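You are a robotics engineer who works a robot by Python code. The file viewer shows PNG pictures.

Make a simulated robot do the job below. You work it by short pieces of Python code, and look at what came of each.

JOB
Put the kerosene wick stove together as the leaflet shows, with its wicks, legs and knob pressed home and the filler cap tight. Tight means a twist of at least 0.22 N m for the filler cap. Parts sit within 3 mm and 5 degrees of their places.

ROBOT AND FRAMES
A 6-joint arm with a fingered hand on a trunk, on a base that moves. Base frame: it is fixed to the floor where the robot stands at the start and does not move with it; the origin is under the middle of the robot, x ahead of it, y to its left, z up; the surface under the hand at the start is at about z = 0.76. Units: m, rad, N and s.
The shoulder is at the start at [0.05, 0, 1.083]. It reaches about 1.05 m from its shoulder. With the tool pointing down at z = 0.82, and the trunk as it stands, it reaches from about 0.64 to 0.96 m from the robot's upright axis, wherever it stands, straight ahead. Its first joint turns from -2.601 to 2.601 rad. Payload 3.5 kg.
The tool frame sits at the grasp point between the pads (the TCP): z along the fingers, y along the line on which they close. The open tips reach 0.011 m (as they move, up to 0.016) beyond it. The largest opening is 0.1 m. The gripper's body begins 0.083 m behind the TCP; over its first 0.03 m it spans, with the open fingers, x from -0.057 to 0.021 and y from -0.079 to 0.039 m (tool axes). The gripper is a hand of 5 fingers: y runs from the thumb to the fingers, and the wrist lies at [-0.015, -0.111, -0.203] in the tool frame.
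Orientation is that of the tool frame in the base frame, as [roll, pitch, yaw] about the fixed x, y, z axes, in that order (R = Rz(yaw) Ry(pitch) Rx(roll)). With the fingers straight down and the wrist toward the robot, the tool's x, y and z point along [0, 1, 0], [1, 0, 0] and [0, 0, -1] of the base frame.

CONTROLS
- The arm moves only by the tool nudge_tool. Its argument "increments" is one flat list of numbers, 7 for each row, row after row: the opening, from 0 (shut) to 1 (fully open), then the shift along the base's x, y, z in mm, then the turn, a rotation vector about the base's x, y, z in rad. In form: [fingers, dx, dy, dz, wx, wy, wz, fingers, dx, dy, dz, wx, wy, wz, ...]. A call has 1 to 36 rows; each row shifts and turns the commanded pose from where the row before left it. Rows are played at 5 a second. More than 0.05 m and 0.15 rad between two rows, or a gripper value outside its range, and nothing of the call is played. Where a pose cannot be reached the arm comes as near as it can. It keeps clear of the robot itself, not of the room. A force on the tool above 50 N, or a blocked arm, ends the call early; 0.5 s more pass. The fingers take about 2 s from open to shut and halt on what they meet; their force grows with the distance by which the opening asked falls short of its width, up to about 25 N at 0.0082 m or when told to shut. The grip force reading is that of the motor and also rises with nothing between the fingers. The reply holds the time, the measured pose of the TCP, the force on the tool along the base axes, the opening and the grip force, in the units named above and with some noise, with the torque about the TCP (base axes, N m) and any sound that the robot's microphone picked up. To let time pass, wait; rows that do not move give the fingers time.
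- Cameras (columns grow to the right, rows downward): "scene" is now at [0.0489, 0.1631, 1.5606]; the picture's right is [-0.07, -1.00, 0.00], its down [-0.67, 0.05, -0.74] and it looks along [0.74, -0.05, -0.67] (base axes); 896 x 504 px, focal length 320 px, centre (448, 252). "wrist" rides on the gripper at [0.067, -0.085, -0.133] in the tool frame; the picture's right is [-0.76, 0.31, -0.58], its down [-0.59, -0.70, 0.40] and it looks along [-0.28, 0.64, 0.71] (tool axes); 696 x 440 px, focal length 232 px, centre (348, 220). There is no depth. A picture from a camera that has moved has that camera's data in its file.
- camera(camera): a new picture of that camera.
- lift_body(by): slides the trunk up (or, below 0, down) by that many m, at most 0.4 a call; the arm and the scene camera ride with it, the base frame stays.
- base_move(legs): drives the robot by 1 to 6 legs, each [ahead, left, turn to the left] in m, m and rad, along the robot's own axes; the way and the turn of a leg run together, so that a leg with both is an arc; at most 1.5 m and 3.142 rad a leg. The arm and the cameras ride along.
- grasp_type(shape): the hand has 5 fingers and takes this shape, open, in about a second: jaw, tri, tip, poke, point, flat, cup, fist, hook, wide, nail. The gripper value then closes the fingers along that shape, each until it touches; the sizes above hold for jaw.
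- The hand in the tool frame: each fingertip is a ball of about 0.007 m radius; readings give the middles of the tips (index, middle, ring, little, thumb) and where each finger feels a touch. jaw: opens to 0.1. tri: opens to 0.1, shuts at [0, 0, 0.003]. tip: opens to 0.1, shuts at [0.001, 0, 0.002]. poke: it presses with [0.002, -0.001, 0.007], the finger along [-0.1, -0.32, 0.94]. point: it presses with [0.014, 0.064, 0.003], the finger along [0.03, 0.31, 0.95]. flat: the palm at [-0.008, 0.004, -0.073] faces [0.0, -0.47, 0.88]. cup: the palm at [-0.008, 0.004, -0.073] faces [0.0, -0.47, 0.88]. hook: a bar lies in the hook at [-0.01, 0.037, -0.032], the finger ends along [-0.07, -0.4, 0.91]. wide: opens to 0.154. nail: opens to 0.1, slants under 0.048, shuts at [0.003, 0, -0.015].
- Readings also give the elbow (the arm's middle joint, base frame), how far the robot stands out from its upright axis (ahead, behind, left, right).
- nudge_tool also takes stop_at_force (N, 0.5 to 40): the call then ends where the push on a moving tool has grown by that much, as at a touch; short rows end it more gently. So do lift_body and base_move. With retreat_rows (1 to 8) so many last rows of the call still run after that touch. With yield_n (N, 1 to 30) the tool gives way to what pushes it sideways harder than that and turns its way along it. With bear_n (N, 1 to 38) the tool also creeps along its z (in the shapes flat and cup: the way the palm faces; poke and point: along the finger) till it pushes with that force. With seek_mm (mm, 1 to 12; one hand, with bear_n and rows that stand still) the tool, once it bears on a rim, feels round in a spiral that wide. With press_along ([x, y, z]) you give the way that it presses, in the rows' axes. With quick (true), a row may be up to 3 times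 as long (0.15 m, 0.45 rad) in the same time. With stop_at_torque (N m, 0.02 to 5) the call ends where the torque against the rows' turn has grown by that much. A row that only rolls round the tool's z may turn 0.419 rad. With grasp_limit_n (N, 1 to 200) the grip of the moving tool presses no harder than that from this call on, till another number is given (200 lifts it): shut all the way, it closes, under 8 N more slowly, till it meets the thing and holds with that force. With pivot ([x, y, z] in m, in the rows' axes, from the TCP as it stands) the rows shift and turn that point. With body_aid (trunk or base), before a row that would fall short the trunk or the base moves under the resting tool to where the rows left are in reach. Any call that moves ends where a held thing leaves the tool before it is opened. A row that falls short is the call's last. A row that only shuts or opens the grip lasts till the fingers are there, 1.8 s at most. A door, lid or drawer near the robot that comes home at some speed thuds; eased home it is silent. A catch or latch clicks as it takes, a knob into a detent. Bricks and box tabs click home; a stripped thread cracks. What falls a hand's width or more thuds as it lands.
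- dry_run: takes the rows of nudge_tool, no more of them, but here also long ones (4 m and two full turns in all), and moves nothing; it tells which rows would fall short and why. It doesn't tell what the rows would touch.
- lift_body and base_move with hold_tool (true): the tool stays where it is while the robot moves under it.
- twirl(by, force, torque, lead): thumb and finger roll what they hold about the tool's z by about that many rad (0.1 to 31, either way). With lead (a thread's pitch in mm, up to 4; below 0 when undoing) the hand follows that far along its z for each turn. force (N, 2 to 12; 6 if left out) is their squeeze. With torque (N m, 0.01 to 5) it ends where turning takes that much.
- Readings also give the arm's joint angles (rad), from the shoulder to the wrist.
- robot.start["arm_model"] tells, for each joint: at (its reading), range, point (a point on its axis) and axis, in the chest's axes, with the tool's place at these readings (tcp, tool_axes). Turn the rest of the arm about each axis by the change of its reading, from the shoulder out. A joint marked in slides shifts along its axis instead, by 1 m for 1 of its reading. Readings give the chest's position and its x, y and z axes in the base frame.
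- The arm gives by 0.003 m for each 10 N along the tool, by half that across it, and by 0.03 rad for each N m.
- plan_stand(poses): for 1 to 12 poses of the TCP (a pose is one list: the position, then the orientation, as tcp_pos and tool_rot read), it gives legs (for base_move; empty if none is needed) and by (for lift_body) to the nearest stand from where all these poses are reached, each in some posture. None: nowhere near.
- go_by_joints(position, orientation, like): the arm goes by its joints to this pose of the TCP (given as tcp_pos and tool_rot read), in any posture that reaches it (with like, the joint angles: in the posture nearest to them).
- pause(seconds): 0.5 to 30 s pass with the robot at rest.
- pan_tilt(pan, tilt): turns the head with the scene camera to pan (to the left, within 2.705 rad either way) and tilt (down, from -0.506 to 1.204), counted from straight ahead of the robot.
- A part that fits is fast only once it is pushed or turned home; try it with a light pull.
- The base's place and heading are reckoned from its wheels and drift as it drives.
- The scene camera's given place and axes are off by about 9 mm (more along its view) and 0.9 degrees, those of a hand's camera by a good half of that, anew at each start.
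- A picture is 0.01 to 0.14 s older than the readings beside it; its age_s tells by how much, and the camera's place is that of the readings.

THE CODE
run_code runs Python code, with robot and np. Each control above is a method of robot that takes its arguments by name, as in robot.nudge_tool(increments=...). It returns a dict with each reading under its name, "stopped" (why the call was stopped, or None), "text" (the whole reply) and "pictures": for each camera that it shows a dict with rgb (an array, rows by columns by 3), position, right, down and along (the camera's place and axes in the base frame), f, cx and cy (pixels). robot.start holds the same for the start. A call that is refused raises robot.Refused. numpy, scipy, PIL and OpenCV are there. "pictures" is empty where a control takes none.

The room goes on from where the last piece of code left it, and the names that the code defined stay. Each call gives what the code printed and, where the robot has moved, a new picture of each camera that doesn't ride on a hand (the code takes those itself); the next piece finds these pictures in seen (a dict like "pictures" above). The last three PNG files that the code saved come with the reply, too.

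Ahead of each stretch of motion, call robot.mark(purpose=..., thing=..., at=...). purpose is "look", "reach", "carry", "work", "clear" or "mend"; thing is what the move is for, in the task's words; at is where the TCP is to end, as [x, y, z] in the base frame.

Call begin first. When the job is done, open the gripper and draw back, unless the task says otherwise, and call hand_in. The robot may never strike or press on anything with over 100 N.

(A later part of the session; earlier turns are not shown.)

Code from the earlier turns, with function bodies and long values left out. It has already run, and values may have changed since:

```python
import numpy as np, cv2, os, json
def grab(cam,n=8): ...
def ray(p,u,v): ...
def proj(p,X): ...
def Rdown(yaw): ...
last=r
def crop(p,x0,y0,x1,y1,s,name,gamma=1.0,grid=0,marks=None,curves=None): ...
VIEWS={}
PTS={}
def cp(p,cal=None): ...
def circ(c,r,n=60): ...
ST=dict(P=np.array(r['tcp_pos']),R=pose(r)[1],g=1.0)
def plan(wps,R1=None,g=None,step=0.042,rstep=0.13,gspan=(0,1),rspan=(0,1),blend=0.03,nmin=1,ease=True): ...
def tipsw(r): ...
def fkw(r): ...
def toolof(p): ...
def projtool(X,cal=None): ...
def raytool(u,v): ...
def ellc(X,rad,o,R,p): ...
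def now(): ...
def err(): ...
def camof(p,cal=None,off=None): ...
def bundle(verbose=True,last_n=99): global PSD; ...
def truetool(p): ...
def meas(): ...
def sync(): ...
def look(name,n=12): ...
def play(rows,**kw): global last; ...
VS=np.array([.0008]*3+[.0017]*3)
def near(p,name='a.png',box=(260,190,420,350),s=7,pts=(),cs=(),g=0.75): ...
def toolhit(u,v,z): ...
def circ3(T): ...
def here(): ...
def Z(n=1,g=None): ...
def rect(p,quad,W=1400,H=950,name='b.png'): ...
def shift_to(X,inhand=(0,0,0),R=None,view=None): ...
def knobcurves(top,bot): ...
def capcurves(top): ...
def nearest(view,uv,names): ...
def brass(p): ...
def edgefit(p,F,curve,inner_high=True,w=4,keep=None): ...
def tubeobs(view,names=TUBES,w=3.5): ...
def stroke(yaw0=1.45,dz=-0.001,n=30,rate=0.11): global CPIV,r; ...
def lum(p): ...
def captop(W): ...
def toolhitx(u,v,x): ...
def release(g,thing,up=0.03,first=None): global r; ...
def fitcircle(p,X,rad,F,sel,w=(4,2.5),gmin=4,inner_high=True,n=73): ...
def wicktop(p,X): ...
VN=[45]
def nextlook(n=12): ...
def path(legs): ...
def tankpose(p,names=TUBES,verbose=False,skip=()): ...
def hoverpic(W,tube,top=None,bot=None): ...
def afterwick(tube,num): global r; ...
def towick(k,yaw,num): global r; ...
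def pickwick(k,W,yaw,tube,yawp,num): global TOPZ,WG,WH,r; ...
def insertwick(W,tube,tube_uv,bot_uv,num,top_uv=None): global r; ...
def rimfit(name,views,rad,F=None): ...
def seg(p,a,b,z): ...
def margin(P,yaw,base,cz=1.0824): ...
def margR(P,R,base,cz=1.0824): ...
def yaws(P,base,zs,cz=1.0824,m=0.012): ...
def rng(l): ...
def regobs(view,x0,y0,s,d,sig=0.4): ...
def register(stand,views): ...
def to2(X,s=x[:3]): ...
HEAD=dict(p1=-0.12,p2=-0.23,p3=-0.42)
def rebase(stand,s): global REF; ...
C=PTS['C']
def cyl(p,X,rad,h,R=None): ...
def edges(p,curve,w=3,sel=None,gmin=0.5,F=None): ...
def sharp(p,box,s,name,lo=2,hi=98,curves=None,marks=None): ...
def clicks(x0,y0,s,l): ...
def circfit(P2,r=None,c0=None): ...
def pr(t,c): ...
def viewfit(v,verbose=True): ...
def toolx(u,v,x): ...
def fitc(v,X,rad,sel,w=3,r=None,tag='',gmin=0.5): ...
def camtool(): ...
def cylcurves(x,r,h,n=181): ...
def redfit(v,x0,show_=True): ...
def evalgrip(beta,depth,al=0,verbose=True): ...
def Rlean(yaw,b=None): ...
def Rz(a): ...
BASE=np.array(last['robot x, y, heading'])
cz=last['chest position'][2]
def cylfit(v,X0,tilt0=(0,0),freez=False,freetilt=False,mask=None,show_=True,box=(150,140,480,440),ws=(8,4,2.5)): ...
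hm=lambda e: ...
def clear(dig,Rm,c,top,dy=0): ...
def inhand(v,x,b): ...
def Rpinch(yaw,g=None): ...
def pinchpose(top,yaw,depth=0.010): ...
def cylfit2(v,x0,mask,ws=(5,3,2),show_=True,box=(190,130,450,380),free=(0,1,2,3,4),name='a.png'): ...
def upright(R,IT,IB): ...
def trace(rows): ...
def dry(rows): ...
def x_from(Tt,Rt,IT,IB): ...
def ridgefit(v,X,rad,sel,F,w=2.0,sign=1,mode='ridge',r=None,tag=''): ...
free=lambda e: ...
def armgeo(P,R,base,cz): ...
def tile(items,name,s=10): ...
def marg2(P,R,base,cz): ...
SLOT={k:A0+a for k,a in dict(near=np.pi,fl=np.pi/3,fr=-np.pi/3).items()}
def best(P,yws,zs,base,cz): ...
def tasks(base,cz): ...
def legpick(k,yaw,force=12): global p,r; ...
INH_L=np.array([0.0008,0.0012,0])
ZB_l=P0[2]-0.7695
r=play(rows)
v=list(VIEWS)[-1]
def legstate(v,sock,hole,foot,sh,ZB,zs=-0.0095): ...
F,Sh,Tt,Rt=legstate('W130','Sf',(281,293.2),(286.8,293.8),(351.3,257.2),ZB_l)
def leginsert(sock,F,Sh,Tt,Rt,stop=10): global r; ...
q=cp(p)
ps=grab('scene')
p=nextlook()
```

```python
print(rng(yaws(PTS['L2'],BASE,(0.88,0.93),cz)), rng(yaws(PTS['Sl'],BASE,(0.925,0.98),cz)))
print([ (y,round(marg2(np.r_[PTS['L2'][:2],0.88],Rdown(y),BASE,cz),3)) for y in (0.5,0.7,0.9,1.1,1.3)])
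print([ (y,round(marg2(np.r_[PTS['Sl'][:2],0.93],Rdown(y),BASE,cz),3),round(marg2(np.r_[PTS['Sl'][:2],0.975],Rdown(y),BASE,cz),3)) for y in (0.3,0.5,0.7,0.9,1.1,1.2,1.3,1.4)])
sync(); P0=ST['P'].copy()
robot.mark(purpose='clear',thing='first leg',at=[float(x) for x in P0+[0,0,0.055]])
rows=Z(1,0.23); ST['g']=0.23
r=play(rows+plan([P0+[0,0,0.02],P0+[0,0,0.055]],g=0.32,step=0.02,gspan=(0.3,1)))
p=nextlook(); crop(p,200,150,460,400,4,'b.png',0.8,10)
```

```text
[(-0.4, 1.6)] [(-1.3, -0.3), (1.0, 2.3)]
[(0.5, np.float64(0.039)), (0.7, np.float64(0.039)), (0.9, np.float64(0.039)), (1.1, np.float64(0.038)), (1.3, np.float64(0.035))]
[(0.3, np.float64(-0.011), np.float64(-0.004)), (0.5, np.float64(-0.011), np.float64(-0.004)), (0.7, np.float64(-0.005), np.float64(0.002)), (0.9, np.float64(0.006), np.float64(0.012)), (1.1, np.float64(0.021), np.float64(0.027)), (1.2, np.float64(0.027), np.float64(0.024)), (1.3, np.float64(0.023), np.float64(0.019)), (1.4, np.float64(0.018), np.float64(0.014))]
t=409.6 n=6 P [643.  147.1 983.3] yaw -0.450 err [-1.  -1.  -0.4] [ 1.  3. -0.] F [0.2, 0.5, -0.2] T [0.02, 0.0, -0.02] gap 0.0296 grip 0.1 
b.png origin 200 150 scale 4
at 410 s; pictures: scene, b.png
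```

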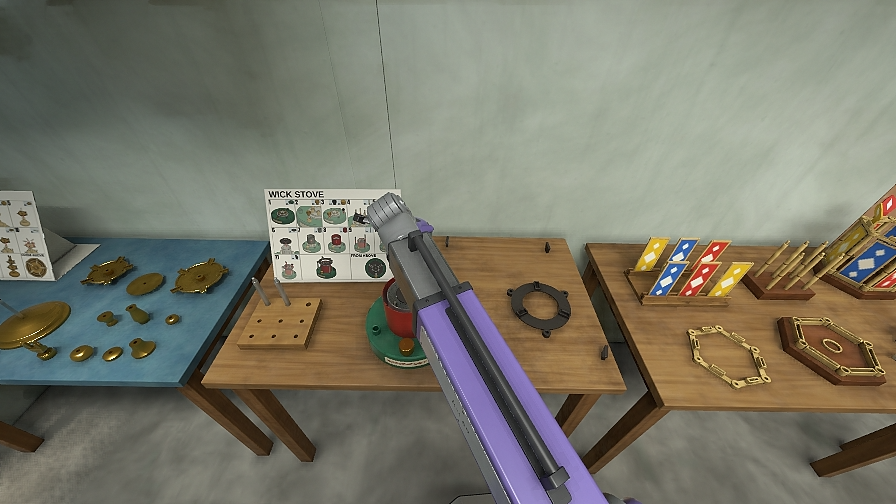

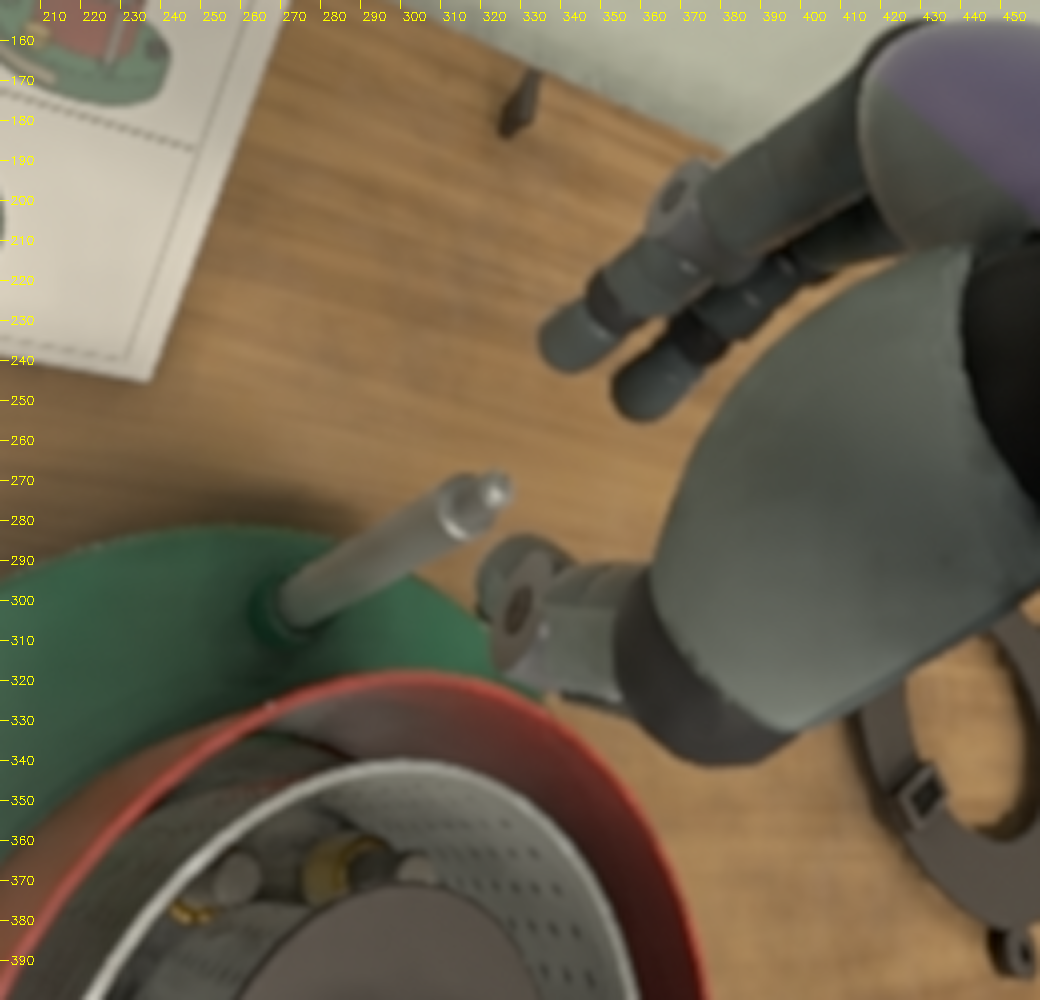

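```python
v='W%d'%VN[0]; print(v)
q=cp(p)
def axz(q,u,vv,XY):
    o=np.array(q['position']); d=ray(q,u,vv); t=((np.array(XY[:2])-o[:2])@d[:2])/(d[:2]@d[:2]); X=o+t*d; return X[2],np.linalg.norm(X[:2]-XY[:2])
print('shoulder',axz(q,317.2,276.3,PTS['Sf']),'pin',axz(q,324.3,272.5,PTS['Sf']),'socket',proj(q,PTS['Sf']))
Rg=Rdown(0.9); H=np.r_[PTS['L2'][:2],0.924]-Rg@INH_L
sync()
rows=plan([H+[0,-0.03,0.055],H],R1=Rg,g=0.34,blend=0.04,rspan=(0,0.85))
print(len(rows),dry(rows))
robot.mark(purpose='reach',thing='second leg',at=[float(x) for x in np.r_[H[:2],0.8805]])
r=play(rows)
p=nextlook(); near(p,'b.png',box=(240,190,420,350),s=6,pts=('L2','L3','B2','B3'))
```

```text
W134
shoulder (np.float64(0.9430432912597788), np.float64(0.000672484669723308)) pin (np.float64(0.9551330249115145), np.float64(0.0008127890935540039)) socket [275.15264166 299.34452797]
15 every row is in reach
t=413.8 n=15 P [631.  524.9 920.3] yaw 0.902 err [ 0.  -0.1 -3.7] [-2. -4.  2.] F [-0.5, 0.1, 0.1] T [0.0, 0.0, 0.03] gap 0.0316 grip 0.0 
b.png origin 240 190 scale 6
at 414 s; pictures: scene, b.png
```

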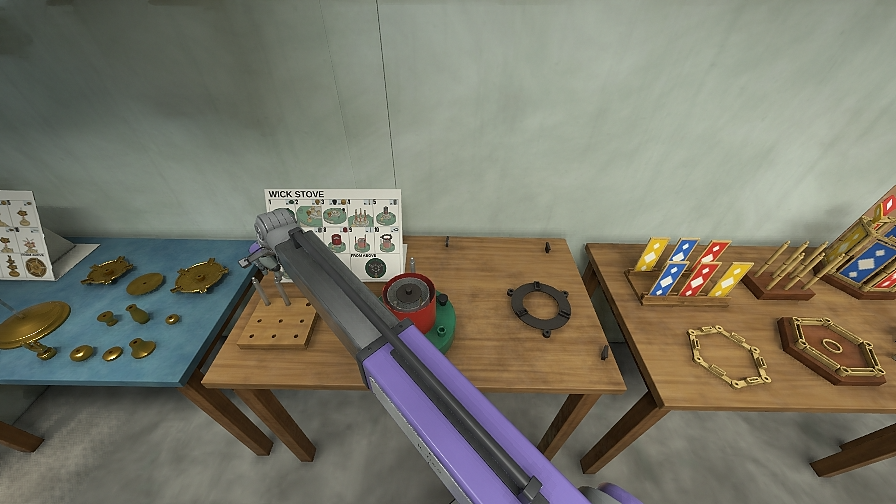

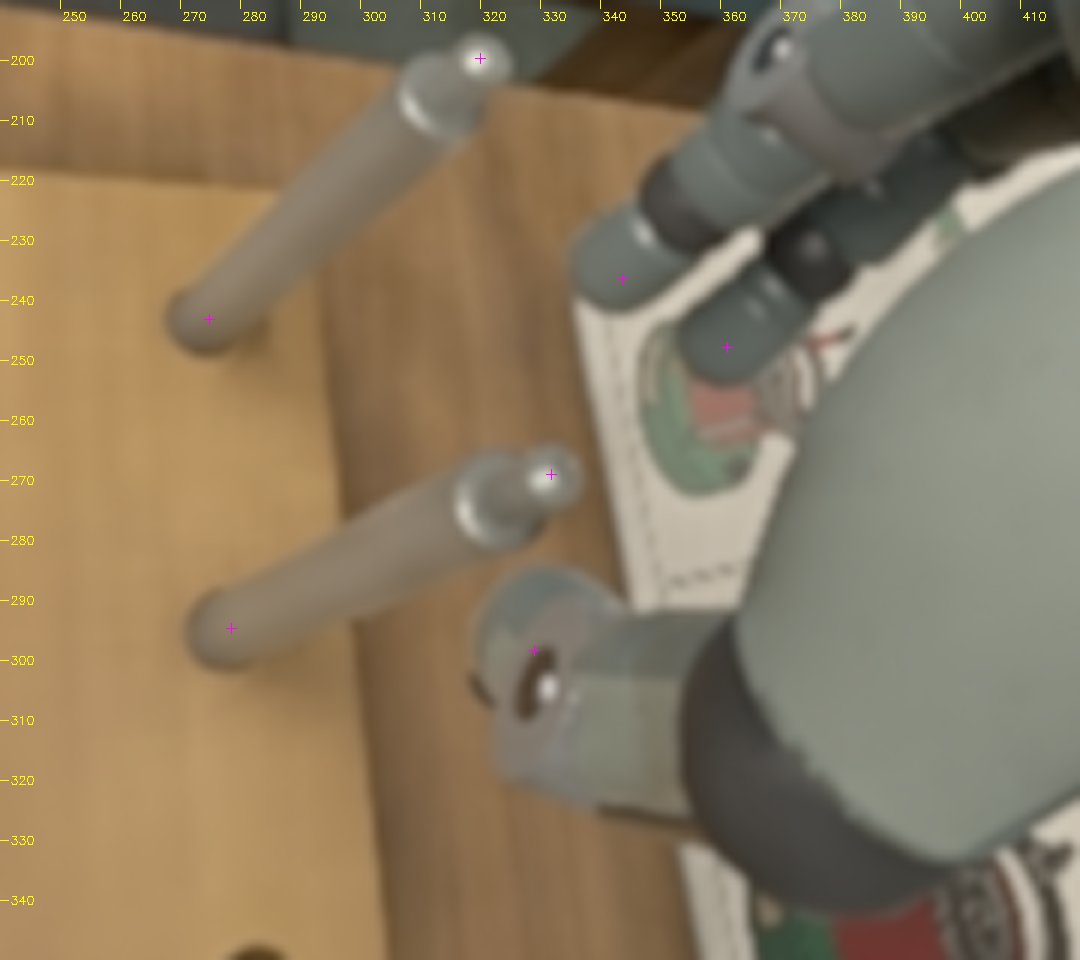

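```python
ok=legpick('L2',0.9)
ZB_l=truetool(p)[0][2]-(0.8805-0.11182) if ok else ZB_l
print(ZB_l, r['touch'])
near(p,'b.png',box=(260,210,400,330),s=7,pts=('L2','B2'))
```

```text
t=415.1 n=5 P [632.  525.6 882.1] yaw 0.903 err [1.  0.7 1.6] [-2.  8.  3.] F [0.4, -0.1, 0.3] T [0.04, 0.01, -0.01] gap 0.0316 grip 0.1 
miss [1.  0.7 1.6]
t=417.3 n=4 P [631.8 525.6 881.7] yaw 0.903 err [0.8 0.6 1.2] [-2.  6.  3.] F [-0.9, -0.5, -0.1] T [0.03, -0.02, -0.02] gap 0.0035 grip 8.8 
     mean force : [-0.06, 0.2, 0.29]
     touch : [[0.0057, 0.0034, 0.0018], [-0.006, 0.0051, 0.0044], None, None, [-0.0014, -0.0066, 0.0027]]
[[0.0091, 0.0056, 0.0024], [-0.0088, 0.0089, 0.0039], [-0.0221, -0.0192, -0.0491], [-0.032, -0.017, -0.0583], [0.0, -0.012, 0.0035]]
0.1130024434343111 [[0.0057, 0.0034, 0.0018], [-0.006, 0.0051, 0.0044], None, None, [-0.0014, -0.0066, 0.0027]]
b.png origin 260 210 scale 7
at 417 s; pictures: scene, b.png
```

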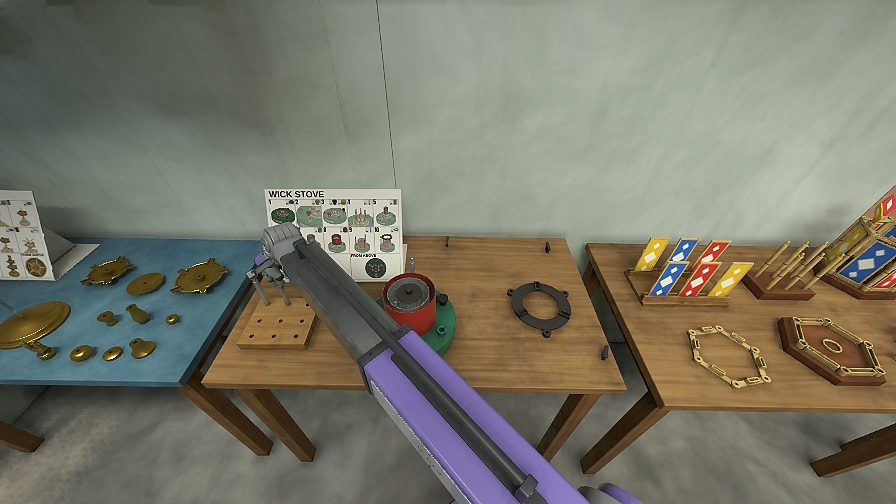

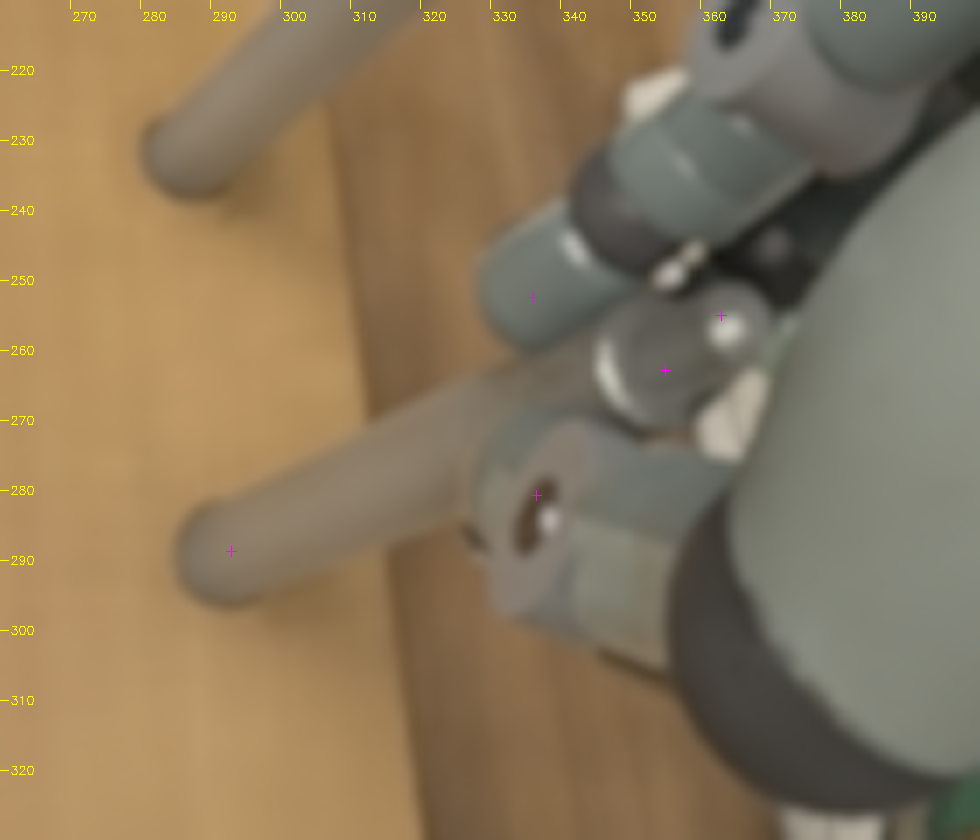

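```python
sync(); P0=ST['P'].copy(); Rg=Rdown(1.17); H=PTS['Sl']+[0,0,0.012+ZB_l]-Rg@np.array([0,-0.001,0])
robot.mark(purpose='carry',thing='second leg',at=[float(x) for x in np.r_[H[:2],0.929]])
rows=path([([P0+[0,0,0.03]],dict(step=0.012,ease=False)),([P0+[0,0,0.075],H+[0.015,0.04,0.008],H],dict(R1=Rg,blend=0.04,rspan=(0.15,0.9)))])
print(dry(rows))
r=play(rows); print(r['fingertips'],r.get('touch'))
p=nextlook(); v='W%d'%VN[0]; q=cp(p); print(v,proj(q,PTS['Sl']))
sharp(p,(255,230,385,325),9,'b.png',marks=[proj(q,PTS['Sl'])])
crop(p,0,0,696,440,2,'a.png',0.8,50);
```

```text
every row is in reach
t=420.4 n=13 P [502.9 248.7 965.6] yaw 1.165 err [0.1 2.5 2.1] [ 4.  1. -5.] F [0.3, 0.2, -1.2] T [0.0, 0.03, 0.0] gap 0.0028 grip 11.9 
     touch : [[0.0036, 0.0037, 0.0021], [-0.0068, 0.0064, 0.0043], None, None, [-0.0014, -0.0048, 0.0031]]
[[0.008, 0.0046, 0.0023], [-0.0091, 0.0106, 0.005], [-0.0233, -0.0206, -0.0554], [-0.0315, -0.017, -0.0628], [0.0004, -0.0096, 0.0029]] [[0.0036, 0.0037, 0.0021], [-0.0068, 0.0064, 0.0043], None, None, [-0.0014, -0.0048, 0.0031]]
W138 [278.47929277 299.16579068]
b.png origin 255 230 scale 9
a.png origin 0 0 scale 2
at 420 s; pictures: scene, b.png, a.png
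```

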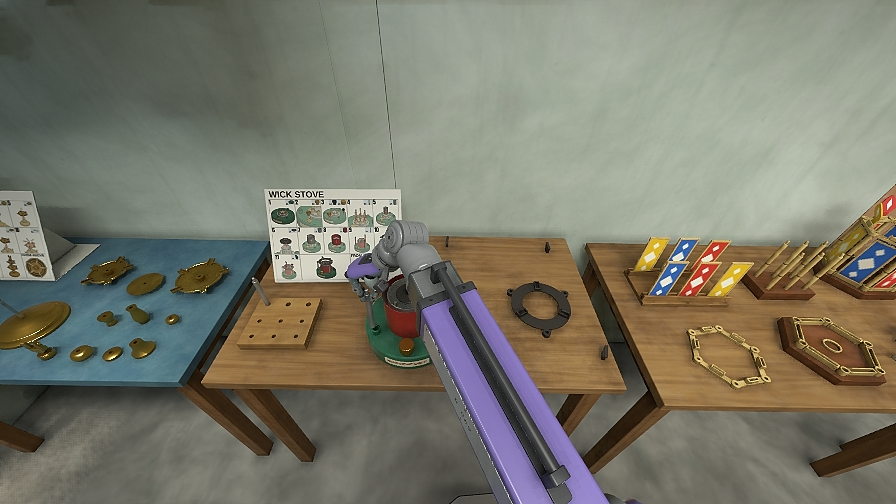

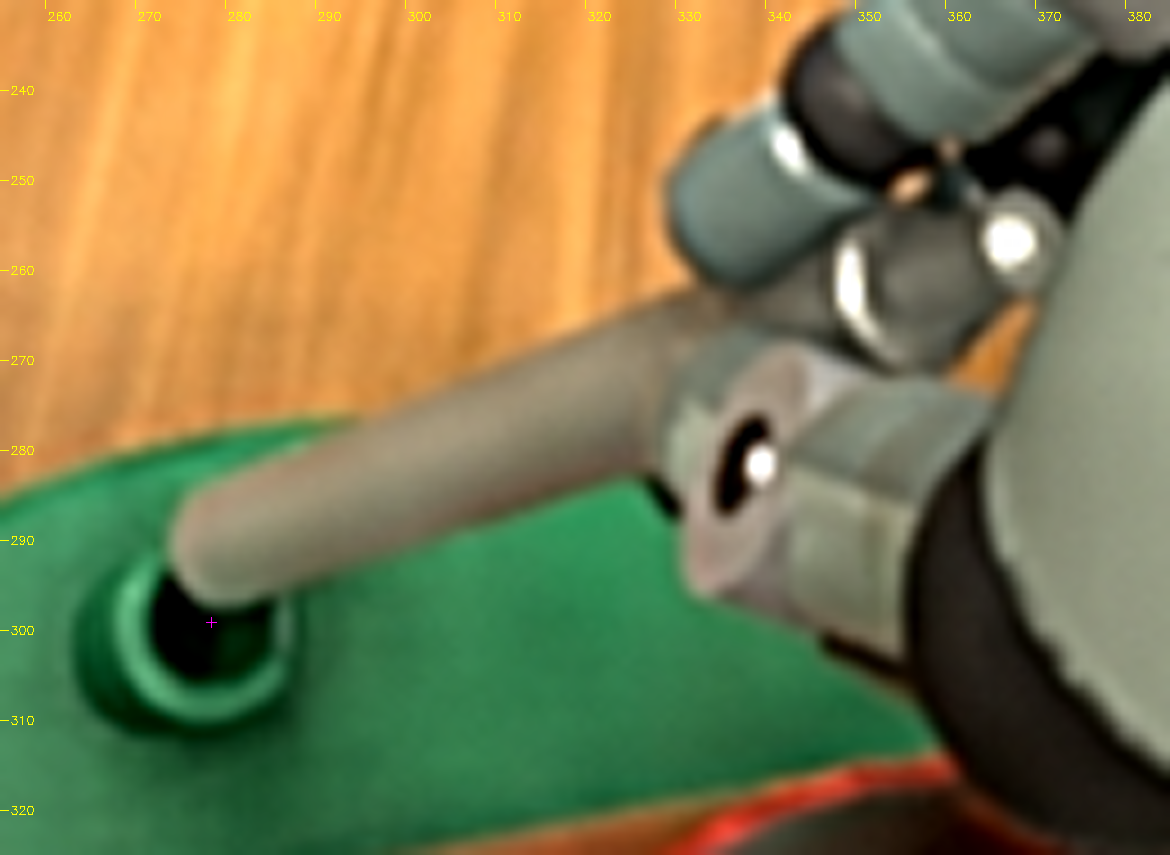

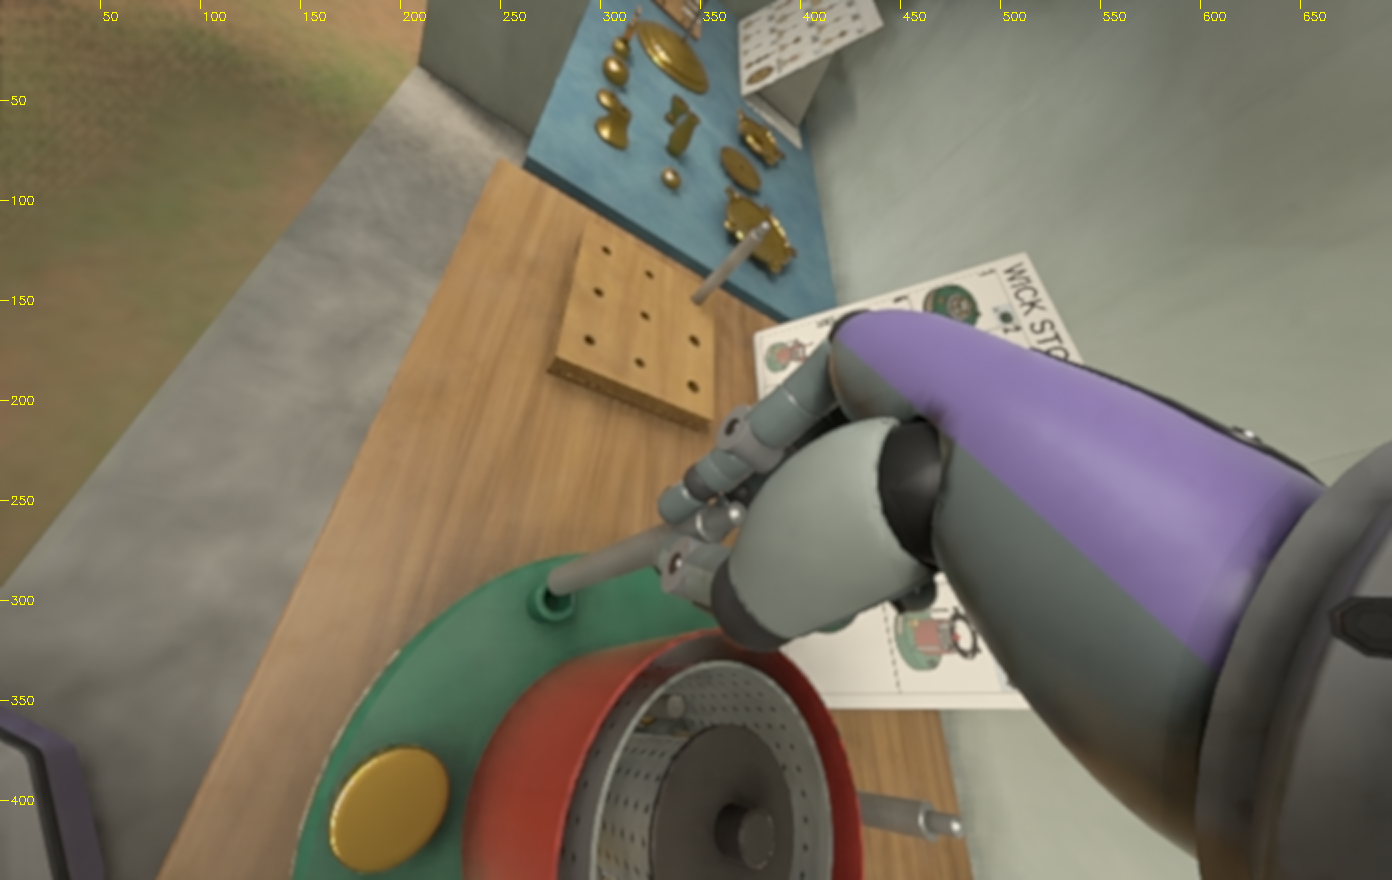

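```python
F,Sh,Tt,Rt=legstate(v,'Sl',(278.4,298.9),(280.2,290.6),(357.0,261.6),ZB_l,zs=-0.0083)
print(projtool(np.array([[0,0,0],[0,0,ZB_l]])))
t=np.linspace(0,2*np.pi,40)
cs=[projtool(F+0.0062*np.c_[np.cos(t),np.sin(t),0*t]),projtool(Sh+0.0065*np.c_[np.cos(t),np.sin(t),0*t])]
sharp(p,(255,230,385,325),9,'b.png',curves=cs+[proj(cp(p),circ(PTS['Sl'],0.007))]);
```

```text
W138 off [-0.1 -0.3 -0.1 -0.4  0.1 -0.1] {'Sl': [-0.0, 0.0]}
in hand foot [5.10e+00 1.00e-01 1.13e+02] shoulder [-3.5  2.4 -8.3] | foot off socket [-4.3  5.6 14. ] lean deg [-4.2  0.8]
[[345.16452208 264.9234163 ]
 [284.20125689 293.17833479]]
b.png origin 255 230 scale 9
at 420 s; pictures: b.png
```

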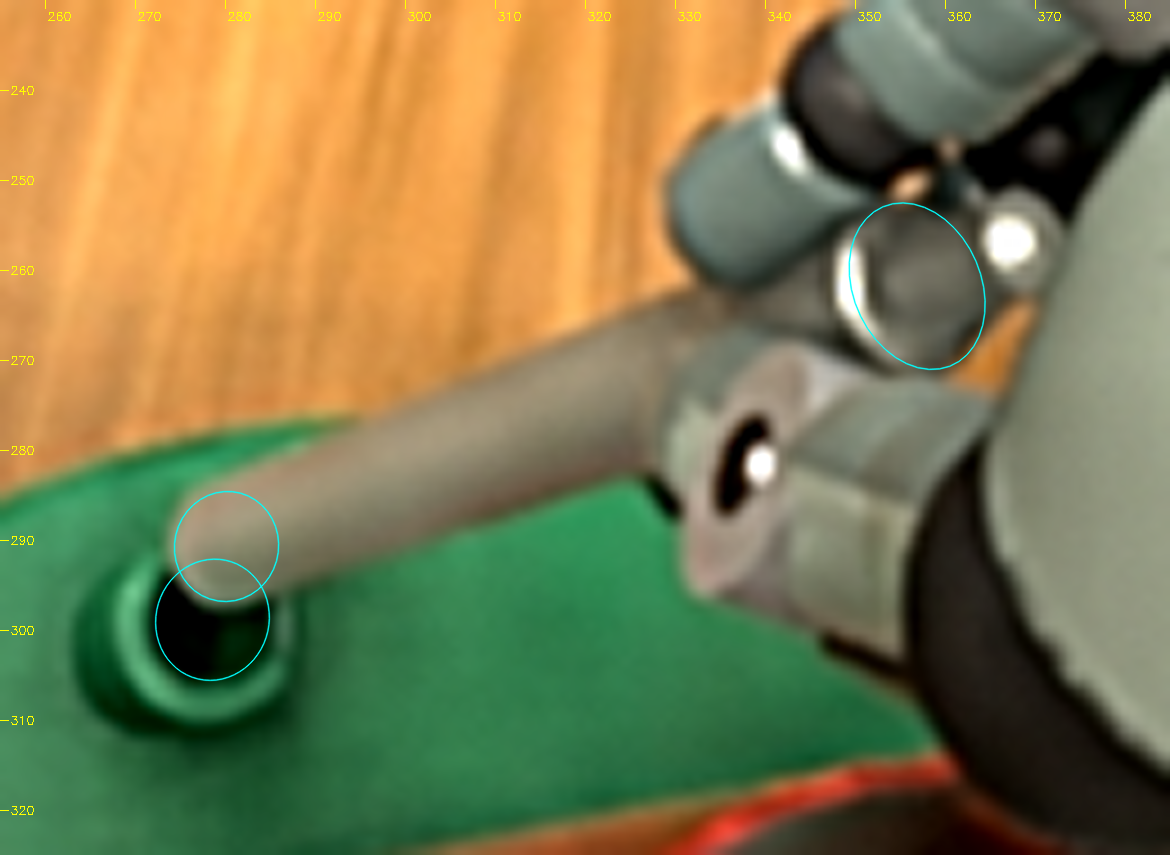

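```python
Sh=np.array([-0.0022,0.0011,-0.0083])
Rn=upright(Rt,Sh+np.array([-0.0009,0.0006,0]),F); Pe=PTS['Sl']+[0,0,-0.02]-Rn@F
m=marg2(Pe,Rn,BASE,cz); print(m,margR(Pe,Rn,BASE,cz))
if m>0.004:
    leginsert('Sl',F,Sh,Tt,Rt)
    p=nextlook(); sharp(p,(255,230,385,325),9,'b.png',marks=[proj(cp(p),PTS['Sl'])])
```

```text
0.011939394309467971 0.011939394309467971
t=422.5 n=4 P [497.6 243.8 955.1] yaw 1.165 err [-1.9 -1.3 -0.5] [-2.  0. -0.] F [0.3, 0.6, -0.3] T [0.0, 0.03, 0.01] gap 0.0028 grip 11.6 
     touch : [[0.0041, 0.0031, 0.0017], [-0.0073, 0.0066, 0.0032], None, None, [-0.0006, -0.0052, 0.0032]]
   foot off before entry [-1.9 -1.6  3.5]
t=425.4 n=10 P [499.7 245.1 931.3] yaw 1.166 err [-1.7 -1.6  3.7] [-2. -3.  0.] F [-1.9, 0.6, 1.7] T [0.01, -0.05, -0.01] gap 0.0037 grip 11.7 STOP stopped in row 10: the force on the tool changed by as much as was asked; the commanded pose now lies on the row's line, as far along as the tool got
     touch : [[0.0043, 0.003, 0.0003], [-0.0053, 0.0067, 0.003], None, None, [-0.0012, -0.006, 0.0015]]
     heard : snap
     stopped in row 10 : the force on the tool changed by as much as was asked; the commanded pose now lies on the row's line, as far along as the tool got
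[[0.0084, 0.0044, 0.0012], [-0.009, 0.0093, 0.0038], [-0.0233, -0.0206, -0.0554], [-0.0315, -0.017, -0.0628], [-0.0002, -0.0109, 0.0019]]
foot z 818.2
b.png origin 255 230 scale 9
at 425 s; pictures: scene, b.png
```

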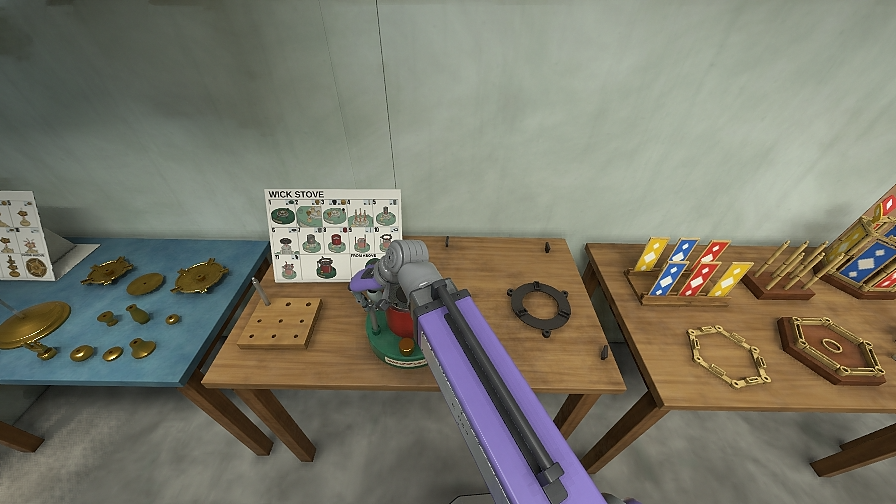

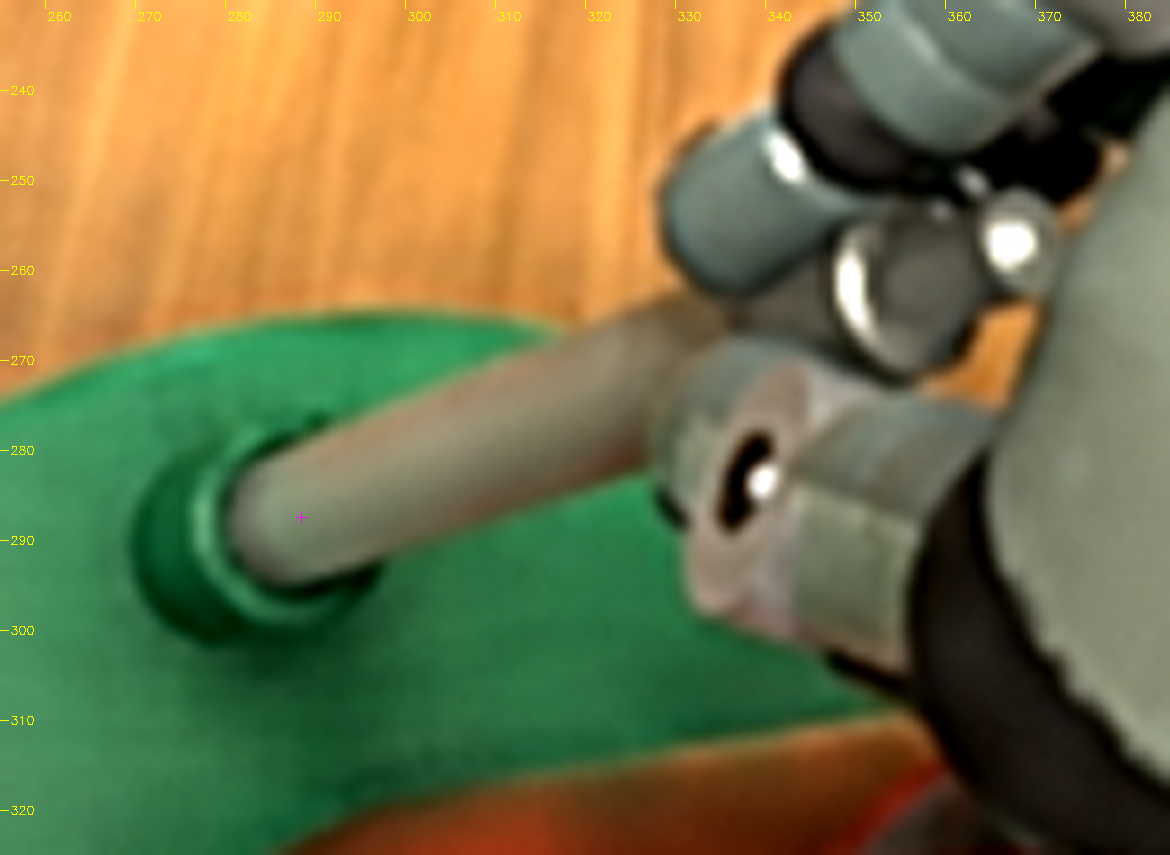

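```python
def e2(a): return np.array([np.cos(a),np.sin(a),0])
def wrap(a): return float(np.angle(np.exp(1j*a)))
def T2(base,cz_):
    o={}
    o['Sr']=best(PTS['Sr'],[y for y in np.arange(-0.45,1.6,0.1)],(0.925,0.98),base,cz_)
    o['rp']=(min(marg2(np.r_[(PTS['ring']-0.0735*e2(0.442))[:2],z],Rdown(0.442),base,cz_) for z in(0.77,0.83)),0.44)
    o['rq']=(min(marg2(np.r_[(C-0.0735*e2(-0.592))[:2],z],Rdown(-0.592),base,cz_) for z in(0.95,0.99)),-0.59)
    o['rq2']=(min(marg2(np.r_[(C-0.0735*e2(1.503))[:2],z],Rdown(1.503),base,cz_) for z in(0.95,0.99)),1.5)
    for k,a in SLOT.items(): o[k]=best(C+0.073*e2(a),[wrap(a+s*np.pi/2) for s in(1,-1)],(0.97,1.0),base,cz_)
    for k in('p1','p2','p3'): o[k]=best(PTS[k],[HEAD[k]+s*np.pi/2 for s in(1,-1)],(0.785,0.83),base,cz_)
    return o
for bx in (-0.18,-0.14,-0.1,-0.06,-0.02,0.02,0.06):
    for by in (-0.35,-0.27,-0.19,-0.11,-0.03):
        b=np.array([bx,by,0.]); o=T2(b,1.082); oo=[T2(b,c) for c in (0.9,1.0,1.082,1.15,1.21)]
        print('%.2f %.2f '%(bx,by),' '.join('%s %3d/%3d'%(k,o[k][0]*1000,max(x[k][0] for x in oo)*1000) for k in o))
```

```text
-0.18 -0.35  Sr  38/ 38 rp  38/ 38 rq  33/ 38 rq2  13/ 21 near  19/ 26 fl -53/-45 fr  38/ 38 p1 -199/-195 p2 -267/-263 p3  37/ 38
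-0.18 -0.27  Sr  38/ 38 rp  38/ 38 rq  38/ 38 rq2   8/ 18 near  14/ 22 fl  -1/  6 fr  38/ 38 p1 -193/-189 p2 -250/-247 p3  38/ 38
-0.18 -0.19  Sr  38/ 38 rp  36/ 38 rq  38/ 38 rq2   3/ 14 near   8/ 18 fl  38/ 38 fr  38/ 38 p1 -192/-188 p2 -239/-235 p3  38/ 38
-0.18 -0.11  Sr  38/ 38 rp  33/ 37 rq  38/ 38 rq2  -2/ 10 near   2/ 19 fl  38/ 38 fr  38/ 38 p1 -198/-194 p2 -233/-230 p3  38/ 38
-0.18 -0.03  Sr  38/ 38 rp  30/ 35 rq  38/ 38 rq2  -7/  6 near  -1/ 29 fl  38/ 38 fr  37/ 38 p1 -209/-205 p2 -234/-230 p3  38/ 38
-0.14 -0.35  Sr  38/ 38 rp  38/ 38 rq  38/ 38 rq2  14/ 22 near  20/ 27 fl -24/-16 fr  38/ 38 p1 -160/-156 p2 -228/-225 p3  38/ 38
-0.14 -0.27  Sr  38/ 38 rp  38/ 38 rq  38/ 38 rq2   9/ 18 near  15/ 23 fl  28/ 37 fr  38/ 38 p1 -153/-149 p2 -211/-207 p3  38/ 38
-0.14 -0.19  Sr  38/ 38 rp  36/ 38 rq  38/ 38 rq2   3/ 14 near   9/ 19 fl  38/ 38 fr  38/ 38 p1 -152/-148 p2 -199/-196 p3  38/ 38
-0.14 -0.11  Sr  38/ 38 rp  33/ 37 rq  38/ 38 rq2  -2/ 10 near   2/ 16 fl  38/ 38 fr  38/ 38 p1 -158/-154 p2 -194/-190 p3  38/ 38
-0.14 -0.03  Sr  28/ 38 rp  30/ 35 rq  38/ 38 rq2  -8/  6 near  -4/ 27 fl  38/ 38 fr  37/ 38 p1 -170/-166 p2 -194/-190 p3  38/ 38
-0.10 -0.35  Sr  38/ 38 rp  25/ 38 rq  38/ 38 rq2  15/ 23 near  21/ 28 fl   2/ 11 fr  38/ 38 p1 -120/-116 p2 -190/-186 p3  38/ 38
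-0.10 -0.27  Sr  38/ 38 rp  28/ 38 rq  38/ 38 rq2   9/ 19 near  15/ 24 fl  38/ 38 fr  38/ 38 p1 -113/-109 p2 -172/-168 p3  38/ 38
-0.10 -0.19  Sr  38/ 38 rp  35/ 38 rq  38/ 38 rq2   3/ 15 near   9/ 20 fl  38/ 38 fr  38/ 38 p1 -112/-108 p2 -160/-156 p3  38/ 38
-0.10 -0.11  Sr  20/ 38 rp  32/ 37 rq  38/ 38 rq2  -3/ 10 near   2/ 15 fl  38/ 38 fr  38/ 38 p1 -118/-114 p2 -154/-150 p3  38/ 38
-0.10 -0.03  Sr  13/ 26 rp  29/ 35 rq  32/ 38 rq2  -9/  6 near  -5/ 24 fl  38/ 38 fr  37/ 38 p1 -131/-127 p2 -154/-150 p3  38/ 38
-0.06 -0.35  Sr  38/ 38 rp -14/ 15 rq  38/ 38 rq2  16/ 24 near  22/ 29 fl  29/ 38 fr  38/ 38 p1 -81/-76 p2 -152/-148 p3   9/ 38
-0.06 -0.27  Sr  38/ 38 rp -11/ 18 rq  38/ 38 rq2  10/ 20 near  16/ 25 fl  38/ 38 fr  38/ 38 p1 -73/-69 p2 -133/-129 p3   3/ 32
-0.06 -0.19  Sr  17/ 38 rp   4/ 33 rq  38/ 38 rq2   3/ 16 near  10/ 21 fl  38/ 38 fr  38/ 38 p1 -73/-68 p2 -120/-116 p3   8/ 37
-0.06 -0.11  Sr   6/ 19 rp  30/ 37 rq  38/ 38 rq2  -3/ 11 near   2/ 16 fl  38/ 38 fr  38/ 38 p1 -79/-75 p2 -114/-110 p3  25/ 38
-0.06 -0.03  Sr   1/ 10 rp  28/ 35 rq  -1/ 38 rq2 -10/  6 near  -6/ 21 fl  38/ 38 fr  26/ 34 p1 -92/-88 p2 -114/-110 p3  38/ 38
-0.02 -0.35  Sr  38/ 38 rp -54/-21 rq  38/ 38 rq2  17/ 25 near  23/ 30 fl  38/ 38 fr  38/ 38 p1 -41/-37 p2 -113/-109 p3 -29/  1
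-0.02 -0.27  Sr  24/ 38 rp -50/-18 rq  38/ 38 rq2  10/ 21 near  18/ 27 fl  38/ 38 fr  38/ 38 p1 -34/-29 p2 -94/-90 p3 -36/ -5
-0.02 -0.19  Sr   5/ 25 rp -33/ -2 rq  38/ 38 rq2   3/ 16 near  11/ 22 fl  38/ 38 fr  27/ 38 p1 -33/-28 p2 -81/-76 p3  -8/ 21
-0.02 -0.11  Sr  -6/  1 rp  -5/ 24 rq  13/ 31 rq2  -4/ 11 near   2/  6 fl  38/ 38 fr   1/ 34 p1 -39/-35 p2 -74/-70 p3   5/ 22
-0.02 -0.03  Sr -14/ -4 rp  27/ 34 rq -34/ 27 rq2 -11/  7 near -14/ 17 fl  38/ 38 fr -12/ 30 p1 -53/-48 p2 -75/-70 p3  16/ 38
0.02 -0.35  Sr  38/ 38 rp -94/-58 rq  38/ 38 rq2  18/ 26 near  24/ 31 fl  38/ 38 fr  38/ 38 p1  -2/  2 p2 -75/-71 p3 -68/-34
0.02 -0.27  Sr   7/ 37 rp -89/-54 rq  38/ 38 rq2  11/ 22 near  19/ 28 fl  38/ 38 fr  29/ 38 p1   5/ 10 p2 -55/-51 p3 -76/-41
0.02 -0.19  Sr -22/  1 rp -71/-37 rq  38/ 38 rq2   3/ 17 near  -2/  5 fl  38/ 38 fr  -7/ 37 p1   6/ 11 p2 -41/-37 p3 -40/ -8
0.02 -0.11  Sr -39/-14 rp -40/ -9 rq -15/ 20 rq2  -4/  4 near -33/  2 fl  38/ 38 fr -35/ 33 p1   0/  4 p2 -35/-30 p3   6/ 23
0.02 -0.03  Sr -44/-20 rp   0/ 29 rq -66/  0 rq2 -12/ -1 near -29/  8 fl  29/ 38 fr -51/ 19 p1 -14/ -9 p2 -35/-30 p3   6/ 21
0.06 -0.35  Sr  31/ 38 rp -133/-94 rq  38/ 38 rq2  19/ 28 near  26/ 33 fl  38/ 38 fr  38/ 38 p1  36/ 38 p2 -37/-33 p3 -107/-70
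0.06 -0.27  Sr -28/ 21 rp -129/-90 rq  38/ 38 rq2  12/ 14 near   5/ 15 fl  38/ 38 fr  -2/ 38 p1  38/ 38 p2 -16/-12 p3 -115/-78
0.06 -0.19  Sr -59/-13 rp -109/-72 rq  18/ 33 rq2 -10/ -4 near -37/  0 fl  38/ 38 fr -43/ 27 p1  38/ 38 p2  -2/  2 p3 -71/-37
0.06 -0.11  Sr -79/-29 rp -75/-41 rq -42/ 10 rq2 -29/-15 near -45/ -1 fl  38/ 38 fr -73/  1 p1  38/ 38 p2   4/  9 p3 -17/ 12
0.06 -0.03  Sr -84/-36 rp -31/  0 rq -97/-27 rq2 -36/-27 near -37/-23 fl  -2/ 36 fr -80/-13 p1  24/ 28 p2   4/  5 p3   7/ 22
at 425 s; pictures: none, as the robot has not moved
```

```python
sync(); P0=ST['P'].copy()
robot.mark(purpose='clear',thing='second leg',at=[float(x) for x in P0+[0,0,0.05]])
rows=Z(1,0.24); ST['g']=0.24
r=play(rows+plan([P0+[0,0,0.02],P0+[0,0,0.05]],g=0.32,step=0.02,gspan=(0.3,1)))
p=nextlook(); crop(p,200,150,460,400,4,'a.png',0.8,10); vL2='W%d'%VN[0]
if not r['stopped'] and abs(r['ft_force'][2])<1.5 and r['finger_gap']>0.025:
    Rg=Rdown(0.9); H=np.r_[PTS['L3'][:2],0.926]-Rg@INH_L
    sync()
    rows=plan([H+[-0.012,-0.03,0.05],H],R1=Rg,g=0.34,blend=0.04,rspan=(0,0.85))
    print(len(rows),dry(rows))
    robot.mark(purpose='reach',thing='third leg',at=[float(x) for x in np.r_[H[:2],0.8805]])
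    r=play(rows)
    p=nextlook(); near(p,'b.png',box=(240,190,420,350),s=6,pts=('L3','B2','B3'))
```

```text
t=428.1 n=6 P [502.3 243.9 980.4] yaw 1.166 err [ 2.6 -1.2 -0.9] [-1.  2.  1.] F [-0.4, -0.4, 0.0] T [0.02, 0.0, 0.0] gap 0.0313 grip 0.0 
a.png origin 200 150 scale 4
11 every row is in reach
t=430.8 n=11 P [630.7 584.  926.9] yaw 0.903 err [-2.2 -0.4  0.9] [-2. -3.  3.] F [-0.3, 0.6, -0.3] T [-0.02, 0.0, 0.01] gap 0.0336 grip 0.1 
b.png origin 240 190 scale 6
at 431 s; pictures: scene, a.png, b.png
```

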